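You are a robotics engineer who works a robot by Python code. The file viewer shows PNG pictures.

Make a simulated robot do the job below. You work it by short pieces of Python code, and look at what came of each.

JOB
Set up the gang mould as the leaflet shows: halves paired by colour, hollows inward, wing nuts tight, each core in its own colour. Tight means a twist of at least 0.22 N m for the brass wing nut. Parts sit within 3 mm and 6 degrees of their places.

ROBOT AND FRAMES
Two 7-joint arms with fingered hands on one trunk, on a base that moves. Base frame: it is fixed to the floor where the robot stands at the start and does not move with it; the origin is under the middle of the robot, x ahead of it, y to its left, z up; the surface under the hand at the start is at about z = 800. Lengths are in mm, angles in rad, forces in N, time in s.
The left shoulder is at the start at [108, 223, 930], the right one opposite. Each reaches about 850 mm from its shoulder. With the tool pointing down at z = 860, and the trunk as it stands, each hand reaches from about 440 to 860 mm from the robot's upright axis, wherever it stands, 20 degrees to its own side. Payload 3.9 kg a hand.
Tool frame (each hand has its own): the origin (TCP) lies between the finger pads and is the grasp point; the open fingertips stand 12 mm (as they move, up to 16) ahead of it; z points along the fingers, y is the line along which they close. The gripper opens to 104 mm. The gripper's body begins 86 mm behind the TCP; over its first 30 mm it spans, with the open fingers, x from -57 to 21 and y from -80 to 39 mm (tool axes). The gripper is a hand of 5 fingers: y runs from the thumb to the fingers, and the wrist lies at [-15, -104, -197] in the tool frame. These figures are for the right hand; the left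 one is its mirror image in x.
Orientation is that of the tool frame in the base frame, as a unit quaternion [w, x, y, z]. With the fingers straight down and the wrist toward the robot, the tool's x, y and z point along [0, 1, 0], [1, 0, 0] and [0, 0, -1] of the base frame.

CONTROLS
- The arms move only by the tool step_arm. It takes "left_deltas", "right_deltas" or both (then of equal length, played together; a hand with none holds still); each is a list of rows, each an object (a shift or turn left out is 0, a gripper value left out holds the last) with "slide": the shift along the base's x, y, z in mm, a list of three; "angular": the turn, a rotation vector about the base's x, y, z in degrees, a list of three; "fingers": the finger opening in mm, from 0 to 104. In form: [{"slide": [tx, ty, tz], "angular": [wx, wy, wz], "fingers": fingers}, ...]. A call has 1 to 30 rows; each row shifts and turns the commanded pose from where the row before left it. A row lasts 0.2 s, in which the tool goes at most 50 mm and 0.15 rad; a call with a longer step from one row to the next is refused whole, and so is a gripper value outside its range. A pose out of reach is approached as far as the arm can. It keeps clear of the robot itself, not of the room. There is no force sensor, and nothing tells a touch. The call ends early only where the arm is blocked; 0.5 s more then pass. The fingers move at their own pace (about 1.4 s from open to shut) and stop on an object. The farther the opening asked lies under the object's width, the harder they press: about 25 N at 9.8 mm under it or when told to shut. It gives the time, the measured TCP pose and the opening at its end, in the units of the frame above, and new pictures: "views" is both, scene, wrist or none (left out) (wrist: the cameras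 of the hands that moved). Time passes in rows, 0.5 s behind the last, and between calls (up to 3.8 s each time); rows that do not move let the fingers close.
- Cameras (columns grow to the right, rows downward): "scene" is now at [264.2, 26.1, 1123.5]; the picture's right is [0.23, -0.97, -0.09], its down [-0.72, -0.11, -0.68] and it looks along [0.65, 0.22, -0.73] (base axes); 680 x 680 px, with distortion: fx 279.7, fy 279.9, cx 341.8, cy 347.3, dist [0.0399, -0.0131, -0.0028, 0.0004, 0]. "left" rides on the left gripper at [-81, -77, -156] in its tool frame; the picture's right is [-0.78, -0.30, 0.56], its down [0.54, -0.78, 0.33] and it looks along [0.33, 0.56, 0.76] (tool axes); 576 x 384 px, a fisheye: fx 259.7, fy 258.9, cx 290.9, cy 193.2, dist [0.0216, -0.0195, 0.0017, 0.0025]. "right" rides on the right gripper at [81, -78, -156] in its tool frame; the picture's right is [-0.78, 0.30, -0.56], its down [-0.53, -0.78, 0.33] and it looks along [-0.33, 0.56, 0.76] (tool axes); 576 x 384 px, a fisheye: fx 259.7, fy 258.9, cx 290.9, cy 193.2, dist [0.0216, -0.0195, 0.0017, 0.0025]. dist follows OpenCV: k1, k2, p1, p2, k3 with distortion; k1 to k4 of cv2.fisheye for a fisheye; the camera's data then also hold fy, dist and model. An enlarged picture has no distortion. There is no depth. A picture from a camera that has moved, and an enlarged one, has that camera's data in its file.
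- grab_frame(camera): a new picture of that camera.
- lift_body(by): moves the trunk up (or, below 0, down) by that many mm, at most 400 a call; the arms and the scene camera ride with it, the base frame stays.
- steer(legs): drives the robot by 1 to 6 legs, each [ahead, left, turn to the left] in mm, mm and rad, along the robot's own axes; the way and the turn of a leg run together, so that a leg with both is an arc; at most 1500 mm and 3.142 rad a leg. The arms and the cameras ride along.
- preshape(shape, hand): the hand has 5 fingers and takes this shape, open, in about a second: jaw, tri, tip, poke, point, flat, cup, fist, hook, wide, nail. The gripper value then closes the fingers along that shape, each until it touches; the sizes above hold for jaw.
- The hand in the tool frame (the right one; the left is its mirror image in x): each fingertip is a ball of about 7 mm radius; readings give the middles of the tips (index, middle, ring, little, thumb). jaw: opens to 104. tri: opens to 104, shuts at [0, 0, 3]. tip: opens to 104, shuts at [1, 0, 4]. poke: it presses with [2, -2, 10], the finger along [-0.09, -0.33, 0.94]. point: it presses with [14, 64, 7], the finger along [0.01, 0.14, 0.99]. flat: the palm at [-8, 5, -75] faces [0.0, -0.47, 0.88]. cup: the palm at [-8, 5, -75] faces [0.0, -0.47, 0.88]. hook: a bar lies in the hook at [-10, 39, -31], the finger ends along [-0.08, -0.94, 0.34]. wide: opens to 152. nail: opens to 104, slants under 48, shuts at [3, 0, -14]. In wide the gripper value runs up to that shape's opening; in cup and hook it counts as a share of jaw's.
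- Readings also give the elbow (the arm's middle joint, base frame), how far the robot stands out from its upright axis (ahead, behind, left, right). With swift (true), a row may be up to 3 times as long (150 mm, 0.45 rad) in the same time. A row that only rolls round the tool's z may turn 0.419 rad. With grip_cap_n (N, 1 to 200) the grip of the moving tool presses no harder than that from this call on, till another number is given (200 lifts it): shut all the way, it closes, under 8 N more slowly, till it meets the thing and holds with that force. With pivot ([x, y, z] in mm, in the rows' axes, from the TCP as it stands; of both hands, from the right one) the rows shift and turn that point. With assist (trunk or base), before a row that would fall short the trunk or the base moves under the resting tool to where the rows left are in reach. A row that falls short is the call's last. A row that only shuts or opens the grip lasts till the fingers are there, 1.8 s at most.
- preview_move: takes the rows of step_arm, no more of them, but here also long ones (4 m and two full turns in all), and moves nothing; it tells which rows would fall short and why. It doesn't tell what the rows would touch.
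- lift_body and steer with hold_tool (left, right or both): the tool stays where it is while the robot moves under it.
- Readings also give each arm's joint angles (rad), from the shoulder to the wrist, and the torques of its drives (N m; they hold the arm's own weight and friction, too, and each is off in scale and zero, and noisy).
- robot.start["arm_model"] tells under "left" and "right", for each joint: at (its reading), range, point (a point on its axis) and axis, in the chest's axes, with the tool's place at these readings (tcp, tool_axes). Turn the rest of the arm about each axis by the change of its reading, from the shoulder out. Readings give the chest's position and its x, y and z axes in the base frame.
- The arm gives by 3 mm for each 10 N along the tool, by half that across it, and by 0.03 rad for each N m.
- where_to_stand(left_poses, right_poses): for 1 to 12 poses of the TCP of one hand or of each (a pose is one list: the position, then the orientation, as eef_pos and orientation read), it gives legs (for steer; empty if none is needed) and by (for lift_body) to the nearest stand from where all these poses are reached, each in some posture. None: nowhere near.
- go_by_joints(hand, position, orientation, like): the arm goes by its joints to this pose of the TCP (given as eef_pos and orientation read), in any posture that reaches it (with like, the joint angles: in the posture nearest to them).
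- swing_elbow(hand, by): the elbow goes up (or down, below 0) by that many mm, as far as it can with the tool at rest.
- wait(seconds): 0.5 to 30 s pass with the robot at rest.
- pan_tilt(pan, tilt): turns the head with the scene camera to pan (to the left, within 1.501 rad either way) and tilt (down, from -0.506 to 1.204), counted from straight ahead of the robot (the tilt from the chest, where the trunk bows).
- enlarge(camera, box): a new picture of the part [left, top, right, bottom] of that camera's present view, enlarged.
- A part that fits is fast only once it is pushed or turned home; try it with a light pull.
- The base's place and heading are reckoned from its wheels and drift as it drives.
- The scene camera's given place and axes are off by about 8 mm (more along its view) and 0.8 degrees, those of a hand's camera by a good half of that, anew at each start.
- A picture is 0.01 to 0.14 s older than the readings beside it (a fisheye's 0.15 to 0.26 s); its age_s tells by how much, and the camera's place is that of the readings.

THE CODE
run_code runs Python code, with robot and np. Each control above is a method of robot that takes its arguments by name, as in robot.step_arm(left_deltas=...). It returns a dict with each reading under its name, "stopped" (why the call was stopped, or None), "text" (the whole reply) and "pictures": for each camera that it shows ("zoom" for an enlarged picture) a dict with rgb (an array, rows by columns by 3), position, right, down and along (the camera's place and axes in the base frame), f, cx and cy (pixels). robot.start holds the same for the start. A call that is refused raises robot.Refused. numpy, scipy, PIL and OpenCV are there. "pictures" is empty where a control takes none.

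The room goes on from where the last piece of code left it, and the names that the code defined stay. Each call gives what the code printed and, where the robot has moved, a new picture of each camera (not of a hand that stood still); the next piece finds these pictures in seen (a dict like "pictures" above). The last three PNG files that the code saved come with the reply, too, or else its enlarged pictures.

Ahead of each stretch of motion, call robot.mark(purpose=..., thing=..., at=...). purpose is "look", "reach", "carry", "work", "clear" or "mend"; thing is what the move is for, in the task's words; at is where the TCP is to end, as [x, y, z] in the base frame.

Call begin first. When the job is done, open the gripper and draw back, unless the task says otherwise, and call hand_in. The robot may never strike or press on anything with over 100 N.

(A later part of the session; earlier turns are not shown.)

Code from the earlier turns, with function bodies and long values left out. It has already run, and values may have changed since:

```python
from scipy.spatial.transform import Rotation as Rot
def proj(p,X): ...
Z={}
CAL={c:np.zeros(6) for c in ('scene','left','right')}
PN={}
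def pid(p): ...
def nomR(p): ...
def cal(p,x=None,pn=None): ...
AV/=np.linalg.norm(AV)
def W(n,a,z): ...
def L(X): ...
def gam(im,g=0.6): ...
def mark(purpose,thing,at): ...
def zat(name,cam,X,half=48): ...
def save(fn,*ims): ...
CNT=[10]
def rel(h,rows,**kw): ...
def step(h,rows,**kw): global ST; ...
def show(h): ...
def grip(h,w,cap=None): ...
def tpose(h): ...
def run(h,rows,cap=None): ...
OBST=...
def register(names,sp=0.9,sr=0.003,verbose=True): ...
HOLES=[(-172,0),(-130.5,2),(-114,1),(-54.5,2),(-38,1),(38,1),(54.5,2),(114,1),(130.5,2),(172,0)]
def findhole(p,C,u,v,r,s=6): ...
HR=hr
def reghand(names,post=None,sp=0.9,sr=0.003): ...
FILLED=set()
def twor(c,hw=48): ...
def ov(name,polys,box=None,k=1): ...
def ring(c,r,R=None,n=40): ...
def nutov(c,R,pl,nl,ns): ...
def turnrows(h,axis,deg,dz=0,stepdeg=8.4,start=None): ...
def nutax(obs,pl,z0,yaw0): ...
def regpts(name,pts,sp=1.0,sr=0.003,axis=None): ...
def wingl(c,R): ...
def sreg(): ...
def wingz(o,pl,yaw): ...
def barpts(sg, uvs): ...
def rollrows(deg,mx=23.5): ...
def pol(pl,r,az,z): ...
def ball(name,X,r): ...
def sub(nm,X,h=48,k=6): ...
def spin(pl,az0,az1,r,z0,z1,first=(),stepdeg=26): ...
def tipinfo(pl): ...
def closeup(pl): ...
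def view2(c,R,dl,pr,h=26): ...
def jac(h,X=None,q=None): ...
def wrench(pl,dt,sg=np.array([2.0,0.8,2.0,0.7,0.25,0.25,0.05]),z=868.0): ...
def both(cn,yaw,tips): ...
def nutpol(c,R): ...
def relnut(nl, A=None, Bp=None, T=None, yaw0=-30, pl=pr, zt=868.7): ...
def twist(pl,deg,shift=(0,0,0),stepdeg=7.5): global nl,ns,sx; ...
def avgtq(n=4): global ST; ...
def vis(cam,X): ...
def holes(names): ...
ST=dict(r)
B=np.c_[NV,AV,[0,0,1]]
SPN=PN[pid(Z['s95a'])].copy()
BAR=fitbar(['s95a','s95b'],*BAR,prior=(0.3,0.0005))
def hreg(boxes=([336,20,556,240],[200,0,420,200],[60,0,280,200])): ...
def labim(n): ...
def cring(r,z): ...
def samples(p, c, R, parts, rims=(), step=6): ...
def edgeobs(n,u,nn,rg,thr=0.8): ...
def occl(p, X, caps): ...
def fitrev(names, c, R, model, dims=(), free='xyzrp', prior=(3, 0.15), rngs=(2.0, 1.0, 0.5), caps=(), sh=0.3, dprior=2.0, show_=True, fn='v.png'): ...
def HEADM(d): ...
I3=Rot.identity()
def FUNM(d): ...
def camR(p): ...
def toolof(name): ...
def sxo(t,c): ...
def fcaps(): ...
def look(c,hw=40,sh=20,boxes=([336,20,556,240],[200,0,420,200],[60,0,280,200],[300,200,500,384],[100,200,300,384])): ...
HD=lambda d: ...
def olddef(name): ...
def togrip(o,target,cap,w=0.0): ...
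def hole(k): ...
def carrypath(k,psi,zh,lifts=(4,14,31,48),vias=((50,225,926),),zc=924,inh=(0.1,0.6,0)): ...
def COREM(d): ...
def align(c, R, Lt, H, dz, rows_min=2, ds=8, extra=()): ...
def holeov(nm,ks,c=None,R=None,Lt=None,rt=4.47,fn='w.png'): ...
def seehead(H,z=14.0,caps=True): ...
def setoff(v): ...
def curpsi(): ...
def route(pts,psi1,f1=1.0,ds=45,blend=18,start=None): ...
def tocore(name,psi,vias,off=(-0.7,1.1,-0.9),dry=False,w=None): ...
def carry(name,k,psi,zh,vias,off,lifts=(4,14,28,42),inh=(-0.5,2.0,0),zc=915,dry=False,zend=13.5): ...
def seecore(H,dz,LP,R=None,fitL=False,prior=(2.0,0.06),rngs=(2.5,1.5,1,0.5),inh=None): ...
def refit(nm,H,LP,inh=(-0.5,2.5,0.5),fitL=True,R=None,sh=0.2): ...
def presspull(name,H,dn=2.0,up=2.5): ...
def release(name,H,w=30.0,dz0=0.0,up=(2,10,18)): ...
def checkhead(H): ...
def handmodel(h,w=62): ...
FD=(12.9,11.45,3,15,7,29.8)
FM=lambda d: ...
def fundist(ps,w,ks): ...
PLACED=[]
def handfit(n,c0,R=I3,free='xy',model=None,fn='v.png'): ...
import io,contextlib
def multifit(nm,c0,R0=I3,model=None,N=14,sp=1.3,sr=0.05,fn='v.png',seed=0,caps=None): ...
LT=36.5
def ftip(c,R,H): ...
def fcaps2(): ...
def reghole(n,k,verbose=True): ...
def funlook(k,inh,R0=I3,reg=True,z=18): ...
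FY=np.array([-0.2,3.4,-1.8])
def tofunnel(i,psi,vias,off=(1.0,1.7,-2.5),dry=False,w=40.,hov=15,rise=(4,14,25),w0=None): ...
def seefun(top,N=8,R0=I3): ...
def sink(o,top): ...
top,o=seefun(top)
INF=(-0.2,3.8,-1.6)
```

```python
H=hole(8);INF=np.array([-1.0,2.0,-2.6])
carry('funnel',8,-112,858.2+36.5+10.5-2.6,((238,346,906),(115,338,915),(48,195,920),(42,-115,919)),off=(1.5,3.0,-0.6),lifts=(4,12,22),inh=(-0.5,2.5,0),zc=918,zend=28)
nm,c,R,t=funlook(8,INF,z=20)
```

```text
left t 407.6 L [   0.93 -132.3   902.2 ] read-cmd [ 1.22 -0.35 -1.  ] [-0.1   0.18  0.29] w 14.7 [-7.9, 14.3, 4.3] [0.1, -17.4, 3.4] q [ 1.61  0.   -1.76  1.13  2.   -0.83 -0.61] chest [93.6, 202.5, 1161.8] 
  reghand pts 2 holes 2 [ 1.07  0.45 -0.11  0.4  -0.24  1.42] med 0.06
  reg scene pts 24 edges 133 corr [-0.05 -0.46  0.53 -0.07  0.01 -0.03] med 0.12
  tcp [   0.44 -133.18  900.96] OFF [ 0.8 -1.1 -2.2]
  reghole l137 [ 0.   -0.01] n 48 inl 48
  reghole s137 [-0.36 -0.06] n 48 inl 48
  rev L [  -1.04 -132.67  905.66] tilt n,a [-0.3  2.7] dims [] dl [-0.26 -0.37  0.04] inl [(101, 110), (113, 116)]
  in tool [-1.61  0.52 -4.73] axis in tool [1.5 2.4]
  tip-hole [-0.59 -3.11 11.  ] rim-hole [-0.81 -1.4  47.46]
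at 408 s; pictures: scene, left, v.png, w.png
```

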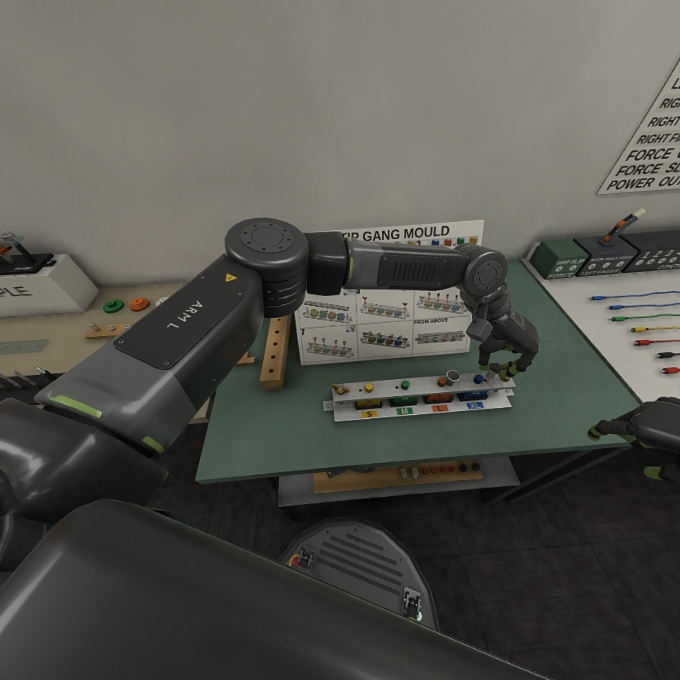

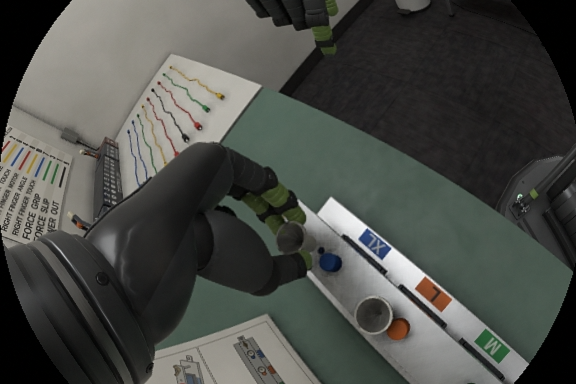

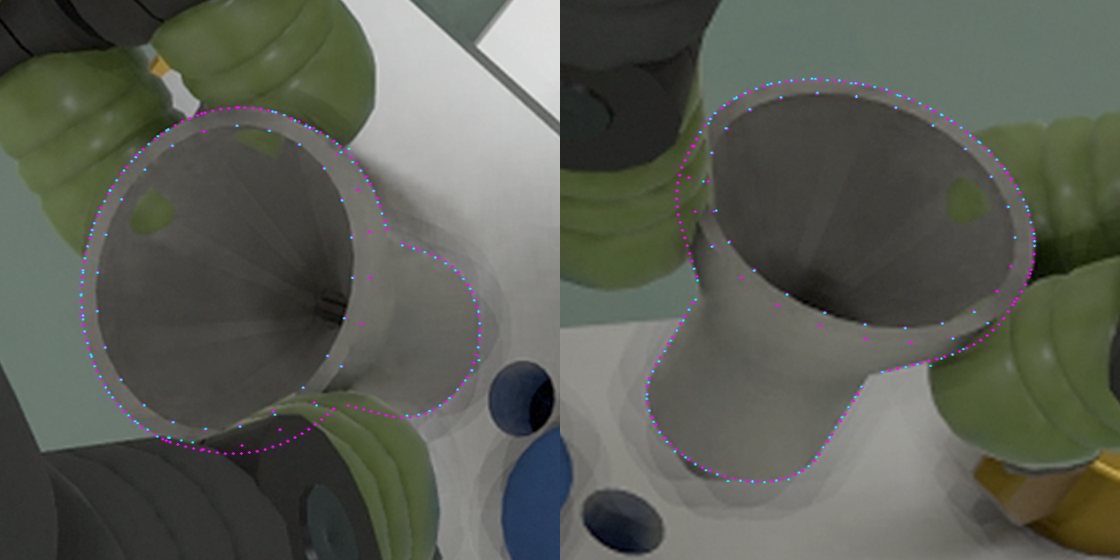

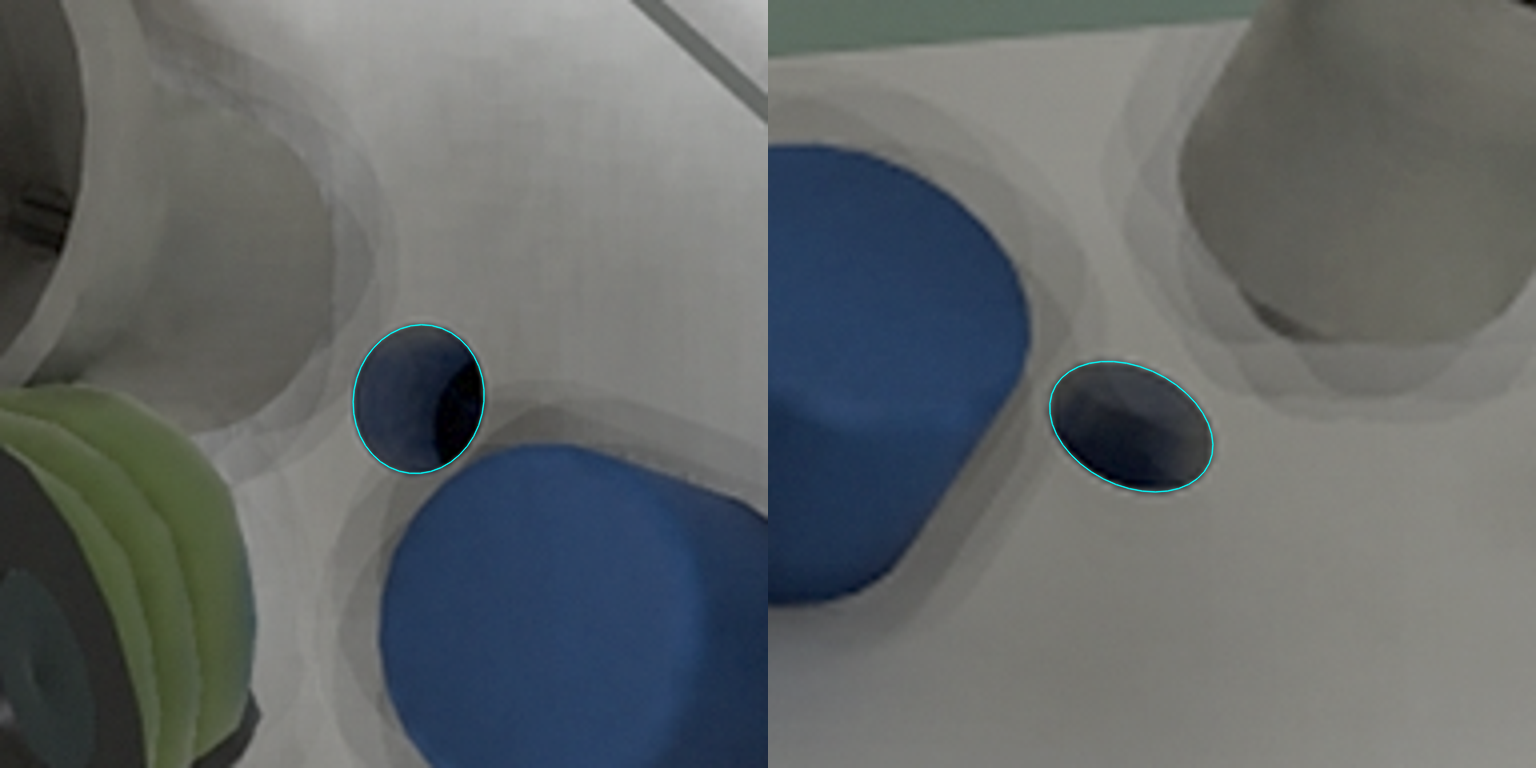

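```python
p,Rt=tpose('left');inh=Rt.inv().apply(c-p)
run('left',align(c,R,LT,H+AV*(-0.5),4.6,ds=4)+[{'slide':[0,0,0]}])
nm,c,R,t=funlook(8,inh,z=18)
```

```text
tip off [-0.59 -2.61  6.4 ] tilt 2.7
left t 408.5 L [   1.79 -129.34  896.6 ] read-cmd [ 1.58  1.46 -0.21] [0.28 0.22 0.16] w 14.7 [-7.9, 14.3, 4.3] [0.1, -17.4, 3.4] q [ 1.6  -0.02 -1.76  1.08  2.   -0.88 -0.61] chest [93.6, 202.6, 1161.7] 
  reghand pts 3 holes 0 [-0.04 -4.23  0.07 -0.39 -0.11 -0.  ] med 0.13
  reg scene pts 24 edges 133 corr [-0.1  -0.41  0.77 -0.1   0.01 -0.1 ] med 0.13
  tcp [   2.44 -130.09  897.25] OFF [2.  0.9 0.4]
  reghole l138 [-0.15 -0.25] n 24 inl 22
  reghole s138 [-0.34 -0.01] n 35 inl 27
  rev L [  -1.62 -128.64  900.83] tilt n,a [-0.1 -0.2] dims [] dl [ 0.06 -0.11  0.21] inl [(48, 91), (111, 118)]
  in tool [-4.3   0.06 -3.68] axis in tool [1.5 2.4]
  tip-hole [-1.35  2.72  6.12] rim-hole [-1.39  2.63 42.62]
at 409 s; pictures: scene, left, v.png, w.png
```

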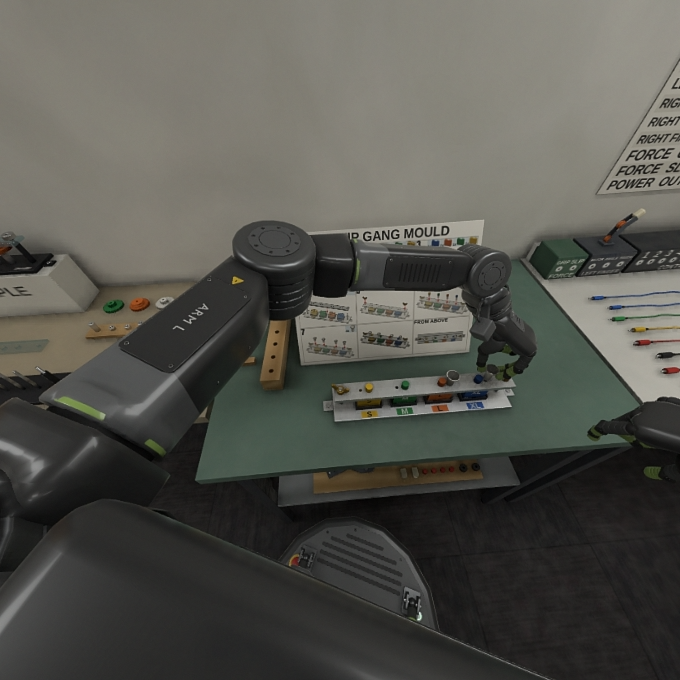

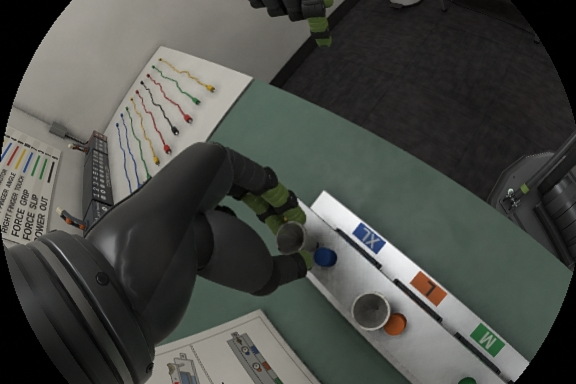

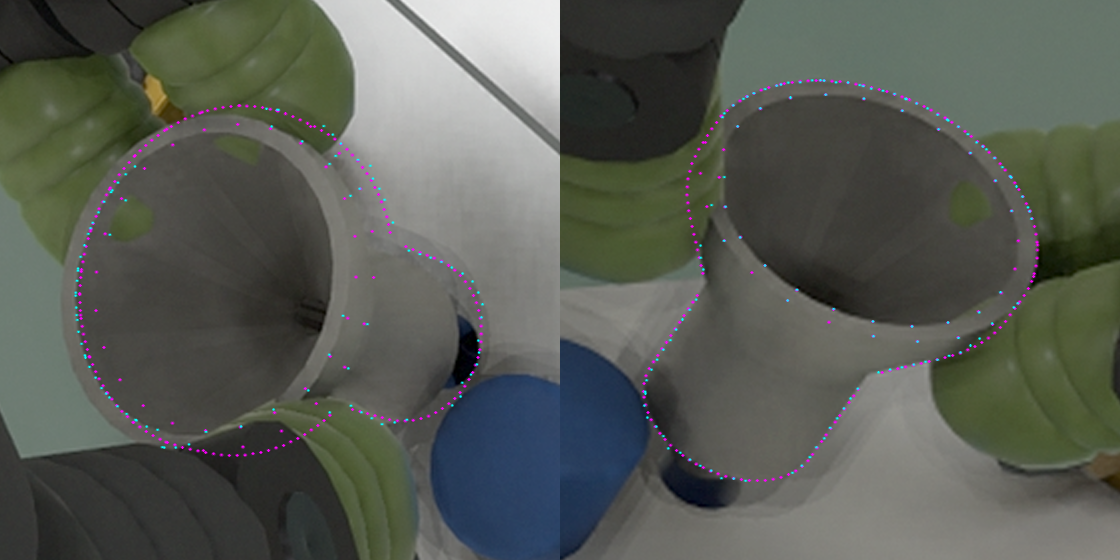

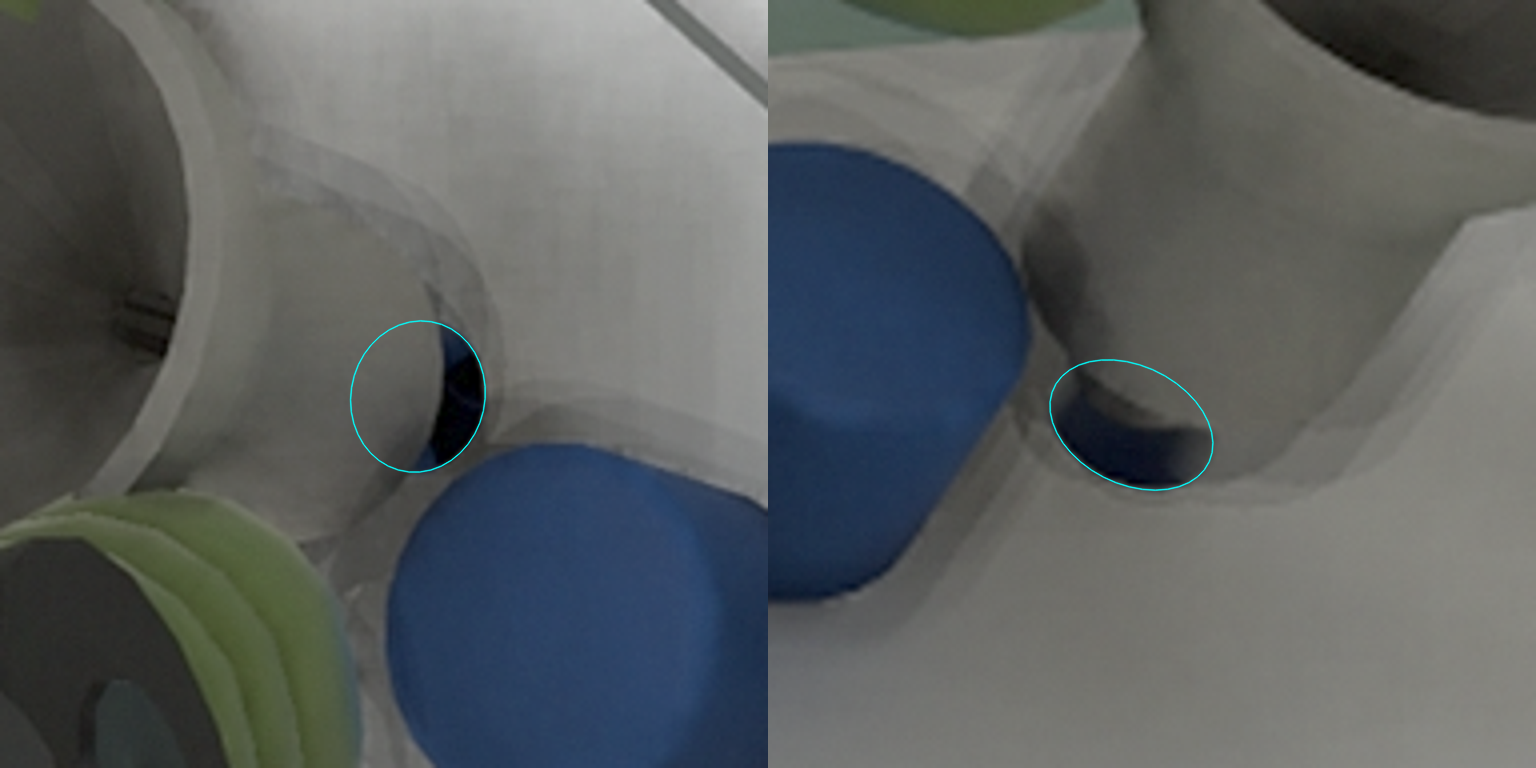

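```python
def quiet(f,*a,**k):
    s=io.StringIO()
    with contextlib.redirect_stdout(s):r=f(*a,**k)
    return r,s.getvalue()
def onefit(n,c0,R0,caps,N=10,sp=1.5,sr=0.02):
    best=None;rg=np.random.default_rng(1)
    for i in range(N):
        cs=c0+(rg.normal(0,sp,3) if i else 0);Rs=Rot.from_rotvec(np.r_[rg.normal(0,sr,2),0])*R0 if i else R0
        (c,R_,dd,dl),s=quiet(fitrev,[n],cs,Rs,FM,caps=caps,prior=(3.0,0.15),rngs=(1.5,1,0.5),show_=False)
        k=eval(s.split('inl')[1])[0][0]
        if best is None or k>best[0]:best=(k,c+dl,R_)
    return best
def trifit(nm,c0,R0=I3,fn='v.png'):
    caps=fcaps2();b=[onefit(n,c0,R0,caps) for n in nm];A=np.zeros((3,3));y=np.zeros(3)
    for n,(k,c,R_) in zip(nm,b):
        q=c-R_.apply([0,0,12]);o=np.array(cal(n)['position']);u=(q-o)/np.linalg.norm(q-o);M=np.eye(3)-np.outer(u,u);A+=M;y+=M@o
    q=np.linalg.solve(A,y);Rm=Rot.concatenate([b[0][2],b[1][2]]).mean();c=q+Rm.apply([0,0,12])
    print('  single',[(k,L(x).round(1).tolist()) for k,x,_ in b],'tri',L(c).round(2))
    c,R_,dd,dl=fitrev(nm,c,Rm,FM,caps=caps,prior=(3.0,0.15),rngs=(1.2,0.8,0.5),fn=fn,sh=0.25)
    p,Rt=tpose('left');print('  in tool',Rt.inv().apply(c+dl-p).round(2),'axis in tool',np.degrees(Rt.inv().apply(R_.apply([0,0,-1]))[:2]).round(1));return c,R_
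p,Rt=tpose('left');c,R=trifit(nm,p+Rt.apply(inh));t=ftip(c,R,H)
def funlook(k,inh,R0=I3,reg=True,z=18):
    H=hole(k);nm=look(H+[0,0,z],56,28);p,Rt=tpose('left')
    if reg:
        for n in nm:reghole(n,k)
    c,R=trifit(nm,p+Rt.apply(inh),R0);t=ftip(c,R,H);holeov(nm,[k]);return nm,c,R,t
```

```text
single [(87, [0.5, -130.8, 899.4]), (45, [-2.1, -130.3, 900.9])] tri [   1.99 -134.27  894.08]
  rev L [   2.51 -134.67  892.98] tilt n,a [ 2.4 -2.7] dims [] dl [ 0.29 -0.25  0.33] inl [(59, 64), (43, 54)]
  in tool [2.25 4.46 3.68] axis in tool [-1.8  1. ]
  tip-hole [ 1.19 -1.7  -1.65] rim-hole [ 2.74 -3.41 34.78]
at 409 s; pictures: v.png
```

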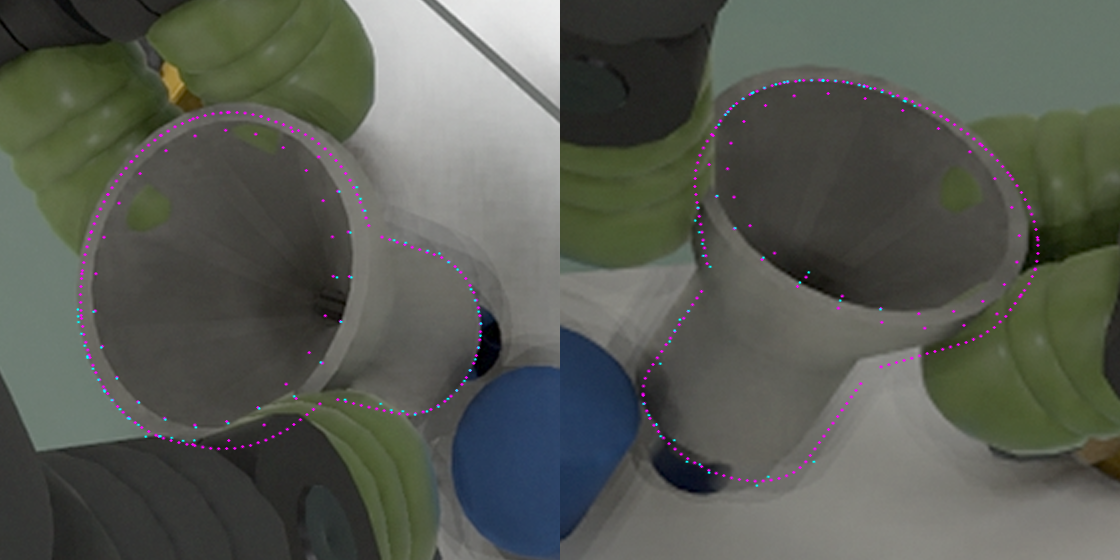

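```python
def onefit(n,c0,R0,caps,st=1.3,m=3):
    cam=cal(n);res=[]
    for i in range(-m,m+1):
        for j in range(-m,m+1):
            cs=c0+st*(i*np.array(cam['right'])+j*np.array(cam['down']))
            try:(c,R_,dd,dl),s=quiet(fitrev,[n],cs,R0,FM,caps=caps,prior=(2.0,0.05),rngs=(1.0,0.6),show_=False,sh=0.01)
            except Exception as e:continue
            res.append((eval(s.split('inl')[1])[0][0],c+dl,R_))
    k,c,R_=max(res,key=lambda t:t[0])
    (c,R_,dd,dl),s=quiet(fitrev,[n],c,R_,FM,caps=caps,prior=(3.0,0.15),rngs=(0.8,0.5),show_=False,sh=0.01)
    return eval(s.split('inl')[1])[0][0],c+dl,R_
import time;t0=time.time()
c,R=trifit(nm,p+Rt.apply(inh));t=ftip(c,R,H);print(time.time()-t0)
```

```text
single [(83, [0.5, -130.8, 899.4]), (106, [-1.0, -129.3, 899.8])] tri [   1.38 -132.22  896.08]
  rev L [   0.2  -130.48  898.04] tilt n,a [ 0.1 -0. ] dims [] dl [ 0.36 -0.73  0.69] inl [(71, 76), (79, 82)]
  in tool [-1.29  1.58 -1.51] axis in tool [1.4 2.6]
  tip-hole [0.38 0.81 3.33] rim-hole [ 0.43  0.78 39.83]
23.183608531951904
at 409 s; pictures: v.png
```

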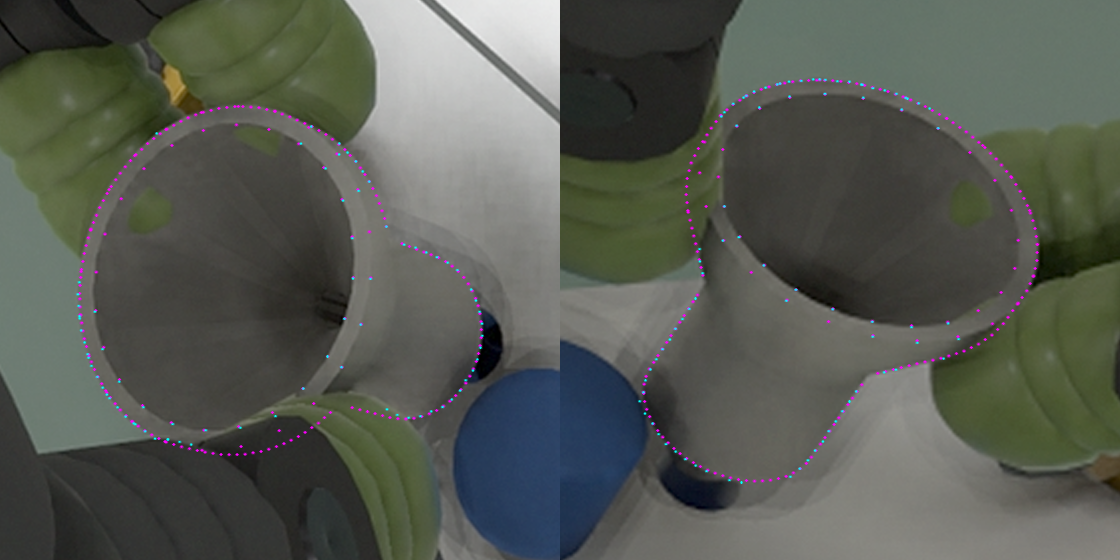

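```python
pr=robot.grab_frame(camera='right')['pictures']['right'];pr=dict(pr);pr['cam']='right';Z['rf']=pr
print(L(np.array(pr['position'])),np.array(pr['along'])@B,[proj(cal(pr),hole(k)+[0,0,15])[0].round() for k in (8,3,1)],CAL)
zat('r8','right',H+[0,0,15],32)
save('w.png',gam(pr['rgb'],0.7),gam(Z['r8']['rgb'],0.7))
```

```text
[-306.12 -201.69 1062.6 ] [ 0.72 -0.03 -0.69] [array([321., 122.]), array([275.,  19.]), array([260., -11.])] {'scene': array([  0.01,  -0.01,  -0.01,   5.36,   1.28, -11.06]), 'left': array([-0.  ,  0.  ,  0.01, -0.88,  0.99,  0.65]), 'right': array([ 0.  ,  0.  ,  0.  , -0.21, -0.65, -0.68])}
at 409 s; pictures: w.png
```

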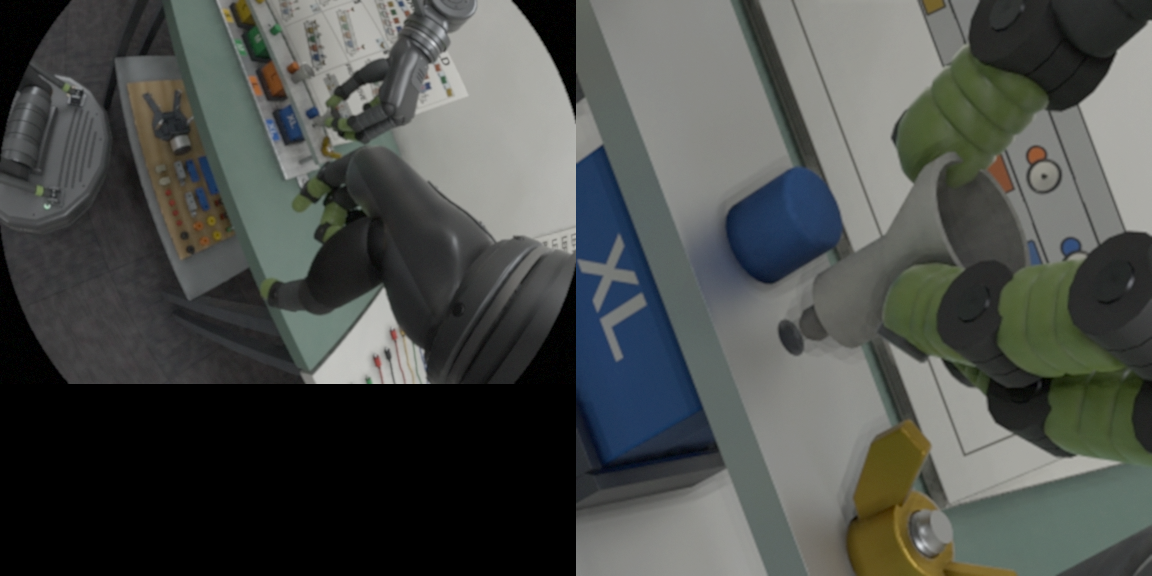

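```python
def regfree(n,k):
    pd=pid(Z[n]);PN[pd]=np.array(RPN,float).copy();C=hole(k);r=HR[HOLES[k][1]];c_,R_=BAR
    f_=findhole(cal(n),C,R_.apply([1,0,0]),R_.apply([0,1,0]),r,7);print('  findhole',None if not f_ else (((f_[0]-C)@B).round(2),round(f_[1],2)))
    cam=cal(n);d=C-f_[0];PN[pd][3:]+=nomR(Z[n]).inv().apply(d-np.array(cam['along'])*(d@np.array(cam['along'])))
    reghole(n,k)
RPN=np.zeros(6)
regfree('r8',8);RPN=PN[pid(Z['r8'])].copy()
def FS(d):
    rs,ls=d;a,b=FUNM(FD);return a+[[(rs,-29.8),(rs,-29.8-ls+1.0),(rs-0.6,-29.8-ls)]],b
k_,c3,R3=onefit('r8',c,R,fcaps2(),st=1.3,m=2);print(k_,L(c3))
def rays(obs):
    A=np.zeros((3,3));y=np.zeros(3);Ms=[]
    for n,q in obs:
        o=np.array(cal(n)['position']);u=(q-o)/np.linalg.norm(q-o);M=np.eye(3)-np.outer(u,u);A+=M;y+=M@o;Ms.append((M,o))
    q=np.linalg.solve(A,y);print('  ray misses',[round(np.linalg.norm(M@(q-o)),2) for M,o in Ms]);return q
q=rays([(nm[0],W(0.5,-130.8,899.4-12)),(nm[1],W(-1.0,-129.3,899.8-12)),('r8',c3-R3.apply([0,0,12]))]);print(L(q+[0,0,12]))
c,R,dd,dl=fitrev(nm+['r8'],q+[0,0,12],R,FS,(3.0,6.5),caps=fcaps2(),prior=(3,0.1),rngs=(1.2,0.8,0.5),sh=0.25,dprior=0.8);LT=29.8+dd[1];t=ftip(c,R,H)
holeov(['r8'],[8])
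```

```text
findhole (array([ 2.,  0., -0.]), np.float32(0.84))
  reghole r8 [0.31 0.01] n 48 inl 45
84 [  -0.29 -131.25  899.14]
  ray misses [np.float64(0.42), np.float64(0.71), np.float64(0.31)]
[   0.54 -130.96  898.33]
  rev L [   0.17 -130.47  898.07] tilt n,a [-0.  0.] dims [2.93 7.24] dl [ 0.37 -0.67  0.62] inl [(74, 83), (87, 90), (86, 90)]
  tip-hole [0.42 0.77 2.83] rim-hole [ 0.4   0.79 39.86]
at 409 s; pictures: v.png, w.png
```

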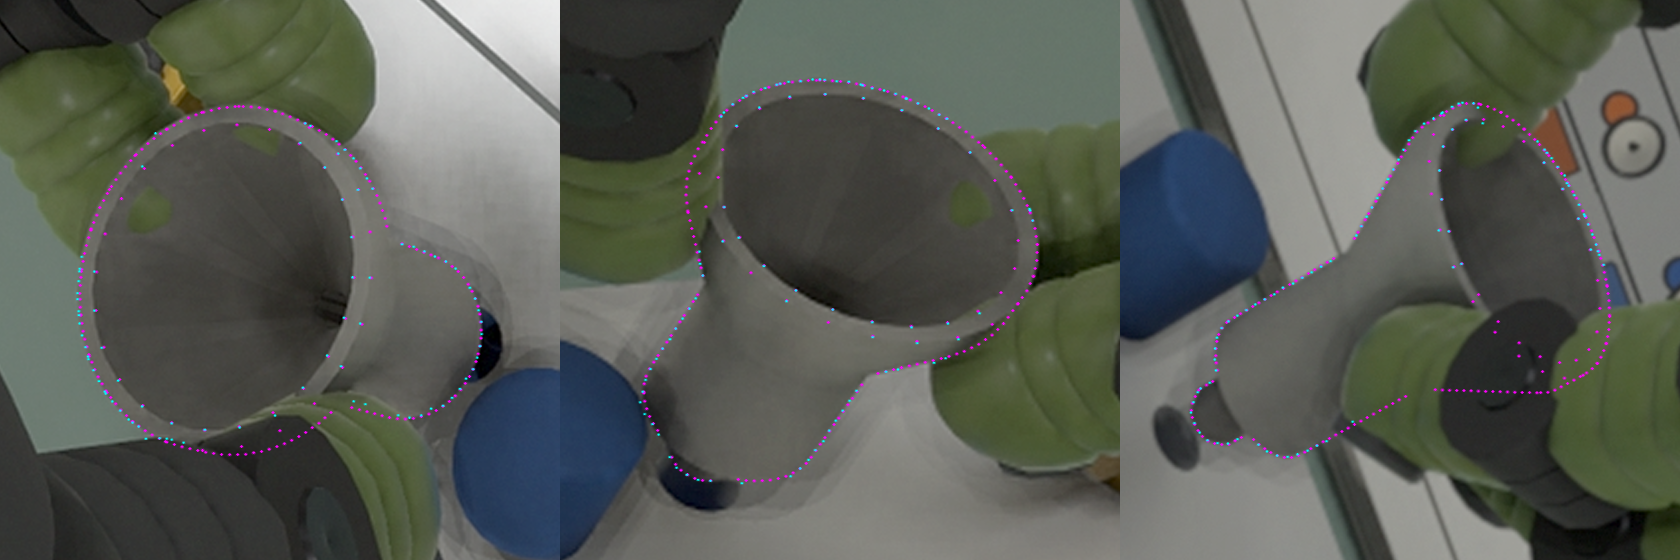

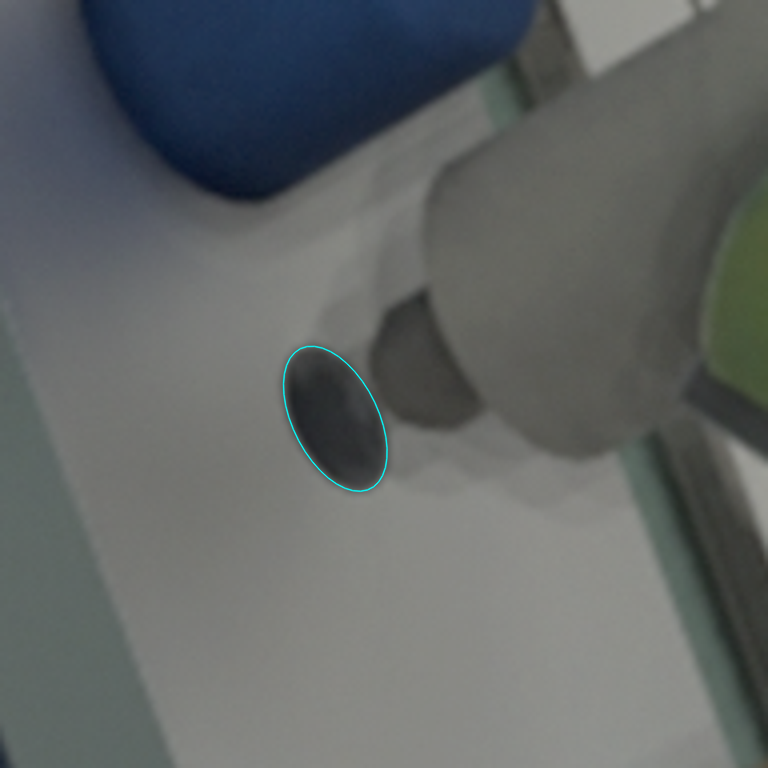

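```python
FSM=lambda d:FS((2.93,7.2));LT=37.0
def funlook3(k,c0,R0=I3,reg=True,z=16,hand=False):
    H=hole(k);nm=look(H+[0,0,z],56,28);rn=f'r{CNT[0]}';zat(rn,'right',H+[0,0,z],32);PN[pid(Z[rn])]=RPN.copy()
    if reg:
        for n in nm+[rn]:reghole(n,k)
    else:
        PN[pid(Z[nm[1]])][3:]+=[-0.36,-0.03,0]
    ns=[nm[1],rn];caps=fcaps2();b=[onefit(n,c0,R0,caps,m=2) for n in ns]
    q=rays([(n,x-R_.apply([0,0,12])) for n,(k_,x,R_) in zip(ns,b)]);Rm=Rot.concatenate([b[0][2],b[1][2]]).mean();print('  inl',[x[0] for x in b])
    c,R,dd,dl=fitrev(([nm[0]] if hand else [])+ns,q+Rm.apply([0,0,12]),Rm,FSM,caps=caps,prior=(3,0.1),rngs=(1.0,0.7,0.5),sh=0.6);t=ftip(c,R,H)
    return nm+[rn],c,R,t
rel('left',[(-0.35,-0.65,-0.5),(0,0,-2.0),(0,0,-3.0),(0,0,0)])
nm,c,R,t=funlook3(8,c+B@np.array([-0.35,-0.65,-5.5]),reg=False)
```

```text
left t 409.8 L [   2.24 -130.28  890.1 ] read-cmd [ 2.32  1.05 -1.21] [-0.    0.06  0.15] w 14.8 [-8.5, 15.0, 4.5] [0.1, -17.4, 3.4] q [ 1.59 -0.03 -1.76  1.07  2.   -0.88 -0.62] chest [93.6, 202.5, 1161.7] 
  reghand pts 1 holes 0 [ 1.01  1.15 -1.11  0.64 -0.85 -0.07] med 0.4
  reg scene pts 23 edges 132 corr [-0.04 -0.48  0.78 -0.07  0.   -0.06] med 0.11
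  tcp [   0.87 -130.29  889.99] OFF [ 0.8  1.4 -1.3]
  ray misses [np.float64(0.19), np.float64(0.19)]
  inl [101, 84]
  rev L [   0.52 -131.51  892.37] tilt n,a [-0.2 -0.2] dims [] dl [ 0.03 -0.26  0.07] inl [(77, 85), (67, 79)]
  tip-hole [ 0.89 -0.11 -2.83] rim-hole [ 0.75 -0.24 34.17]
at 410 s; pictures: scene, left, v.png
```

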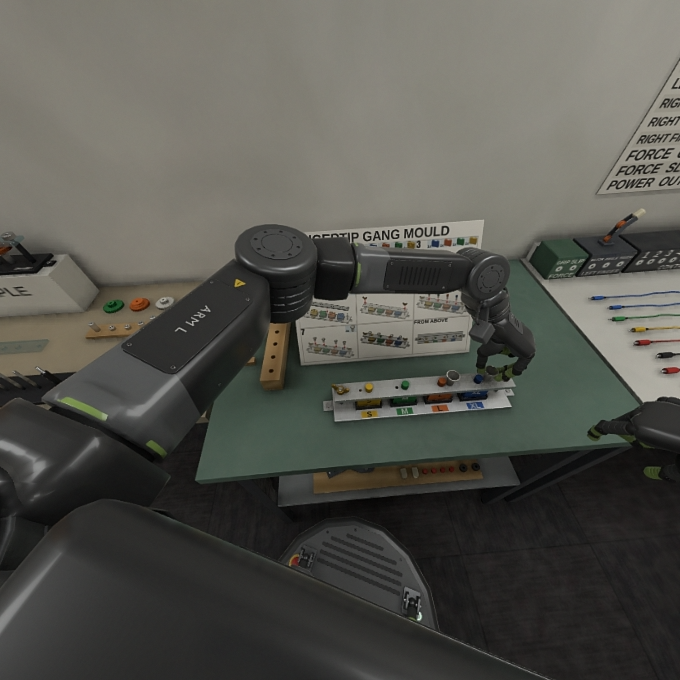

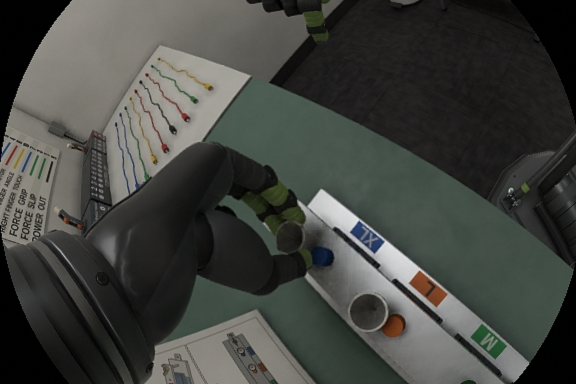

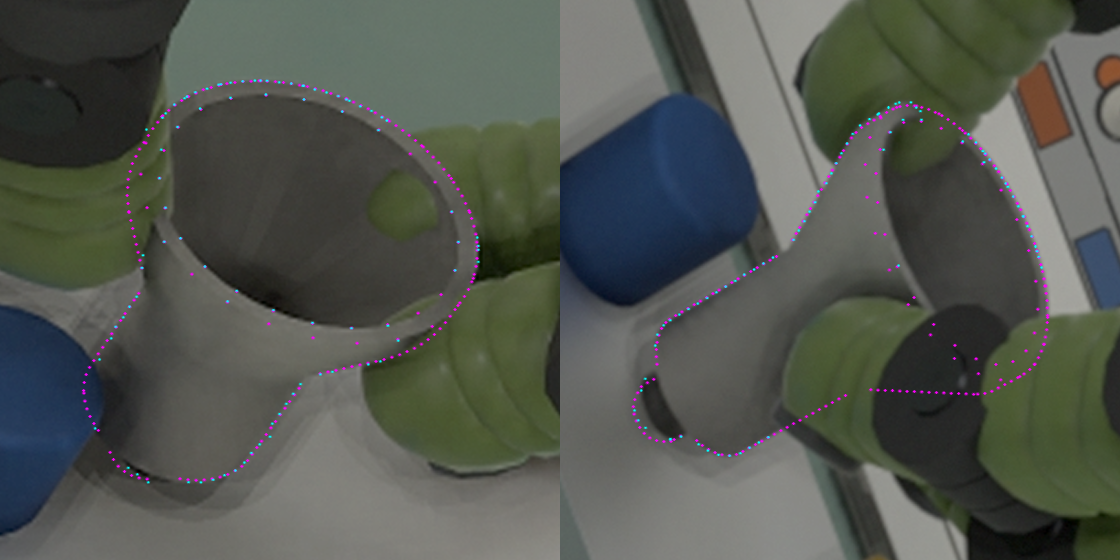

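```python
rel('left',[(-0.3,0,-2.2),(0,0,-2.2),(0,0,0)])
nm,c,R,t=funlook3(8,H+[0,0,30],reg=False)
save('w.png',gam(Z[nm[1]]['rgb'],0.7),gam(Z[nm[2]]['rgb'],0.7))
```

```text
left t 410.4 L [  -0.11 -130.13  885.4 ] read-cmd [ 0.32  1.5  -1.51] [0.25 0.11 0.15] w 15.1 [-7.8, 14.3, 3.2] [0.1, -15.6, 2.6] q [ 1.56 -0.02 -1.71  1.08  1.93 -0.91 -0.6 ] chest [94.2, 200.3, 1157.9] 
  reghand pts 1 holes 0 [-0.75  0.34  0.29  0.06  0.3  -0.16] med 0.14
  reg scene pts 21 edges 131 corr [-0.03 -0.48  0.47 -0.06  0.01 -0.02] med 0.13
  tcp [   0.15 -129.71  885.35] OFF [ 0.3  1.9 -1.6]
  ray misses [np.float64(0.26), np.float64(0.26)]
  inl [98, 76]
  rev L [  -0.58 -131.94  888.47] tilt n,a [ 0.  -1.5] dims [] dl [ 0.21 -0.29  0.27] inl [(59, 76), (74, 75)]
  tip-hole [-0.38  0.26 -6.72] rim-hole [-0.35 -0.68 30.27]
at 410 s; pictures: scene, left, v.png, w.png
```

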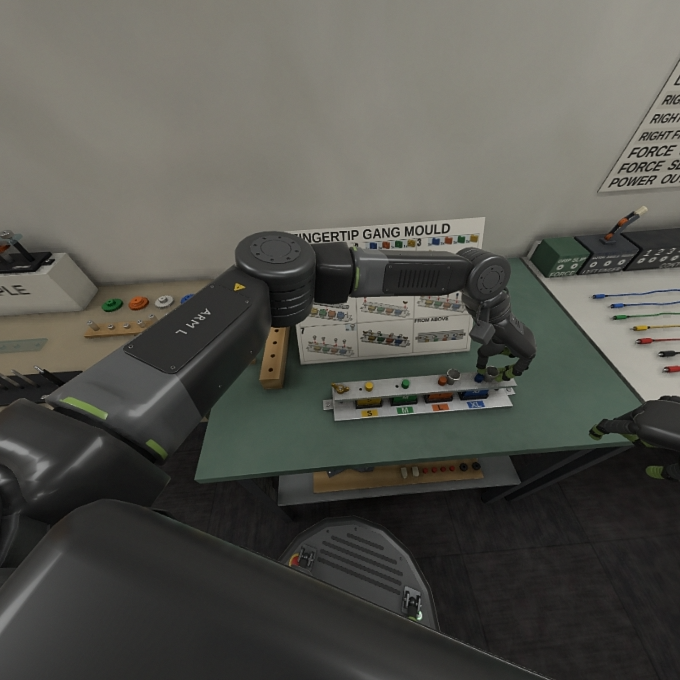

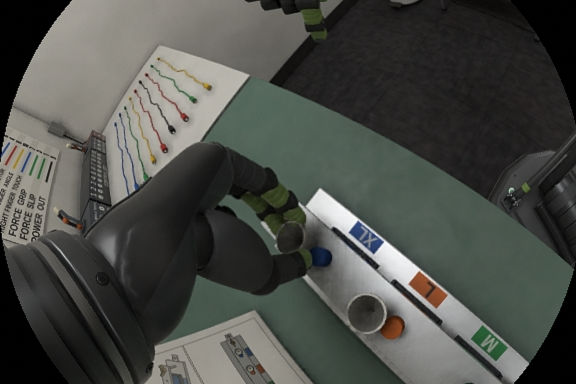

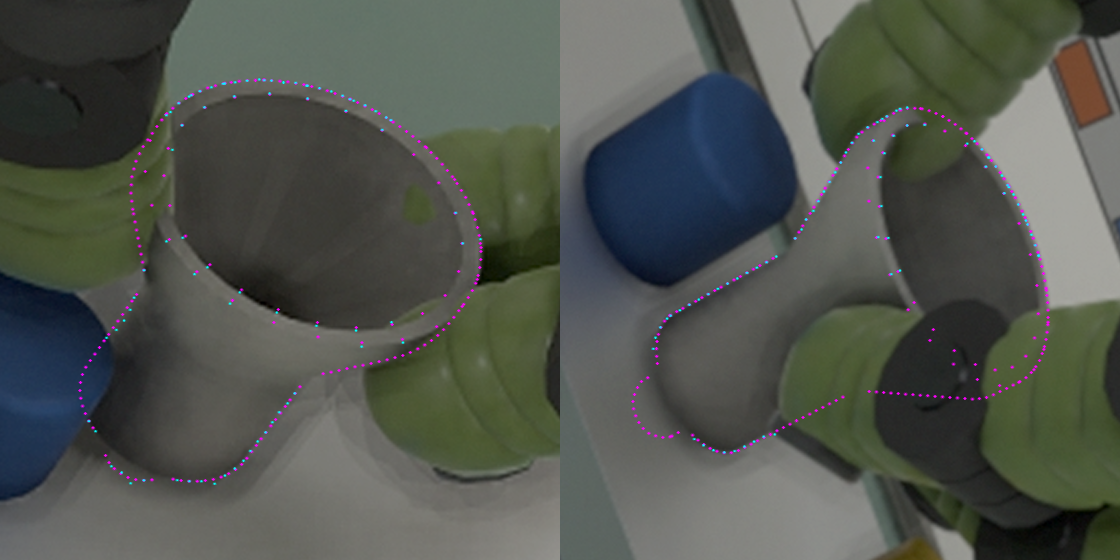

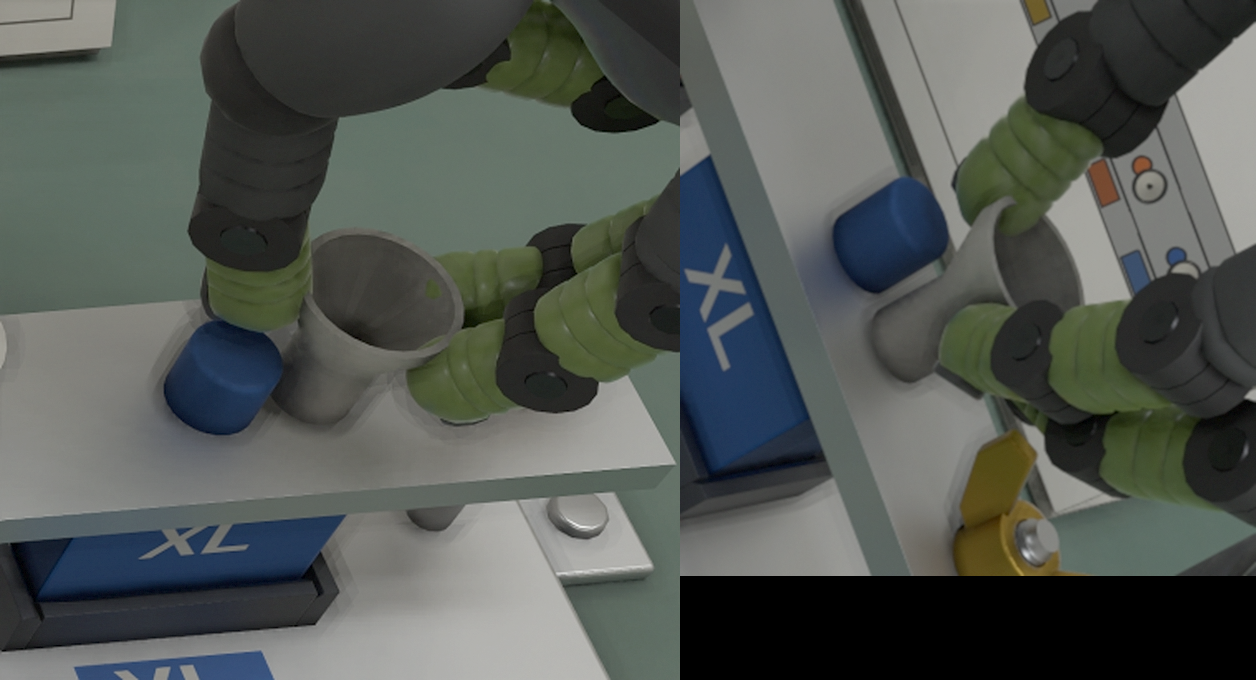

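```python
mark('clear','funnel',H+[0,0,52])
rel('left',[(0,0,0,28),(0,0,0),(0,0.3,2.5,34),(0,0.5,5,40),(0,0,10),(0,0,8)])
FILLED.add(8);PLACED.append(H+[0,0,30]);OBST['f8']=([-13,-144,858],[13,-118,889])
def checkfun(k):
    H=hole(k);zat('ck','scene',H+[0,0,16],24);zat('ck_x','scene',W(120,0,880),100);zat('ck_y','scene',W(0,0,830),75);PN[pid(Z['ck'])]=SPN;register(['ck_x','ck_y','ck']);PN[pid(Z['ck'])][3:]+=[-0.36,-0.03,0]
    c,R,dd,dl=fitrev(['ck'],H+[0,0,29.9],I3,FM,free='yzrp',caps=fcaps2(),prior=(1.5,0.1),rngs=(1.5,1,0.5),fn='ck.png');print('  rim - hole',((c-H)@B).round(2))
checkfun(8)
tofunnel(2,-72,[(36,-80,916),(46,195,916),(115,340,912),(240,344,902)],rise=(0.01,),dry=True)
```

```text
left t 412.7 L [   3.05 -128.94  912.  ] read-cmd [ 3.5   1.41 -0.41] [0.14 0.14 0.16] w 39.6 [-7.6, 26.5, 4.0] [-0.1, -27.7, 2.4] q [ 1.6  -0.01 -1.68  1.1   1.94 -0.94 -0.57] chest [94.0, 200.5, 1158.1] 
  reg scene pts 26 edges 119 corr [ 0.02 -0.66  0.52 -0.05  0.02  0.02] med 0.14
  rev L [  -0.06 -132.37  887.3 ] tilt n,a [-0.1  0.4] dims [] dl [0. 0. 0.] inl [(141, 160)]
  rim - hole [ 0.17 -1.1  29.09]
[   0. -129.  911.] q [ 1.6  -0.01 -1.68  1.1   1.94 -0.94 -0.58] m 0.39 {'f8': 11, 'nutR': 19, 'cXL': 29}
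[   0. -129.  911.] q [ 1.6  -0.01 -1.68  1.1   1.94 -0.94 -0.58] m 0.39 {'f8': 11, 'nutR': 19, 'cXL': 29}
[  13. -111.  913.] q [ 1.6   0.07 -1.69  1.18  1.93 -0.91 -0.56] m 0.47 {'f8': 11, 'f6': 22, 'nutR': 25}
[ 34. -73. 916.] q [ 1.61  0.22 -1.7   1.33  1.9  -0.85 -0.51] m 0.62 {'f8': 24, 'f6': 29, 'cXL': 34}
[ 38. -29. 916.] q [ 1.64  0.36 -1.74  1.5   1.85 -0.8  -0.42] m 0.76 {'f6': 17, 'cL': 35, 'bar': 45}
[ 39.  14. 916.] q [ 1.67  0.5  -1.77  1.65  1.8  -0.77 -0.34] m 0.79 {'f6': 33, 'cL': 40, 'bar': 45}
[ 41.  58. 916.] q [ 1.7   0.63 -1.8   1.79  1.76 -0.74 -0.28] m 0.73 {'cM': 37, 'bar': 46, 'cS': 51}
[ 42. 102. 916.] q [ 1.72  0.77 -1.83  1.9   1.72 -0.73 -0.24] m 0.62 {'nutL': 42, 'bar': 46, 'cS': 47}
[ 44. 146. 916.] q [ 1.73  0.91 -1.85  1.99  1.7  -0.73 -0.24] m 0.52 {'nutL': 36, 'cS': 40, 'bar': 47}
[ 47. 190. 916.] q [ 1.74  1.05 -1.87  2.06  1.7  -0.74 -0.27] m 0.46 {'nutL': 31, 'bar': 48, 'cS': 57}
[ 63. 231. 916.] q [ 1.75  1.17 -1.87  2.05  1.75 -0.77 -0.36] m 0.46 {'nutL': 43, 'bar': 58, 'rack': 69}
[ 82. 271. 915.] q [ 1.74  1.28 -1.86  2.02  1.81 -0.8  -0.47] m 0.5 {'leaf': 56, 'rack': 62, 'nutL': 75}
[100. 310. 913.] q [ 1.74  1.36 -1.86  1.96  1.87 -0.83 -0.58] m 0.55 {'leaf': 48, 'rack': 60, 'table': 101}
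[130. 340. 911.] q [ 1.73  1.38 -1.85  1.85  1.94 -0.85 -0.68] m 0.66 {'leaf': 44, 'rack': 57, 'table': 99}
[174. 342. 908.] q [ 1.71  1.29 -1.85  1.68  2.   -0.85 -0.74] m 0.72 {'leaf': 30, 'rack': 54, 'table': 95}
[218. 343. 905.] q [ 1.69  1.2  -1.84  1.5   2.07 -0.87 -0.81] m 0.73 {'leaf': 32, 'rack': 51, 'table': 92}
[261. 337. 902.] q [ 1.65  1.08 -1.81  1.28  2.15 -0.9  -0.89] m 0.71 {'leaf': 41, 'rack': 48, 'table': 89}
[302. 323. 900.] q [ 1.61  0.92 -1.78  1.02  2.22 -0.96 -1.  ] m 0.64 {'rack': 46, 'leaf': 58, 'table': 87}
[319. 317. 899.] q [ 1.59  0.85 -1.76  0.89  2.25 -1.   -1.05] m 0.61 {'rack': 45, 'leaf': 65, 'wall': 79}
[319. 317. 889.] q [ 1.57  0.85 -1.76  0.88  2.26 -0.99 -1.06] m 0.6 {'rack': 35, 'leaf': 70, 'table': 76}
[319. 317. 873.] q [ 1.54  0.83 -1.75  0.86  2.27 -0.97 -1.09] m 0.59 {'rack': 19, 'table': 60, 'leaf': 77}
funnels [13, 13, 12, 27, 18, 38, 74, 113, 154, 196, 228, 198, 174, 148, 113, 70, 30, 13, 15, 7, 4]
at 413 s; pictures: scene, left, ck.png
```

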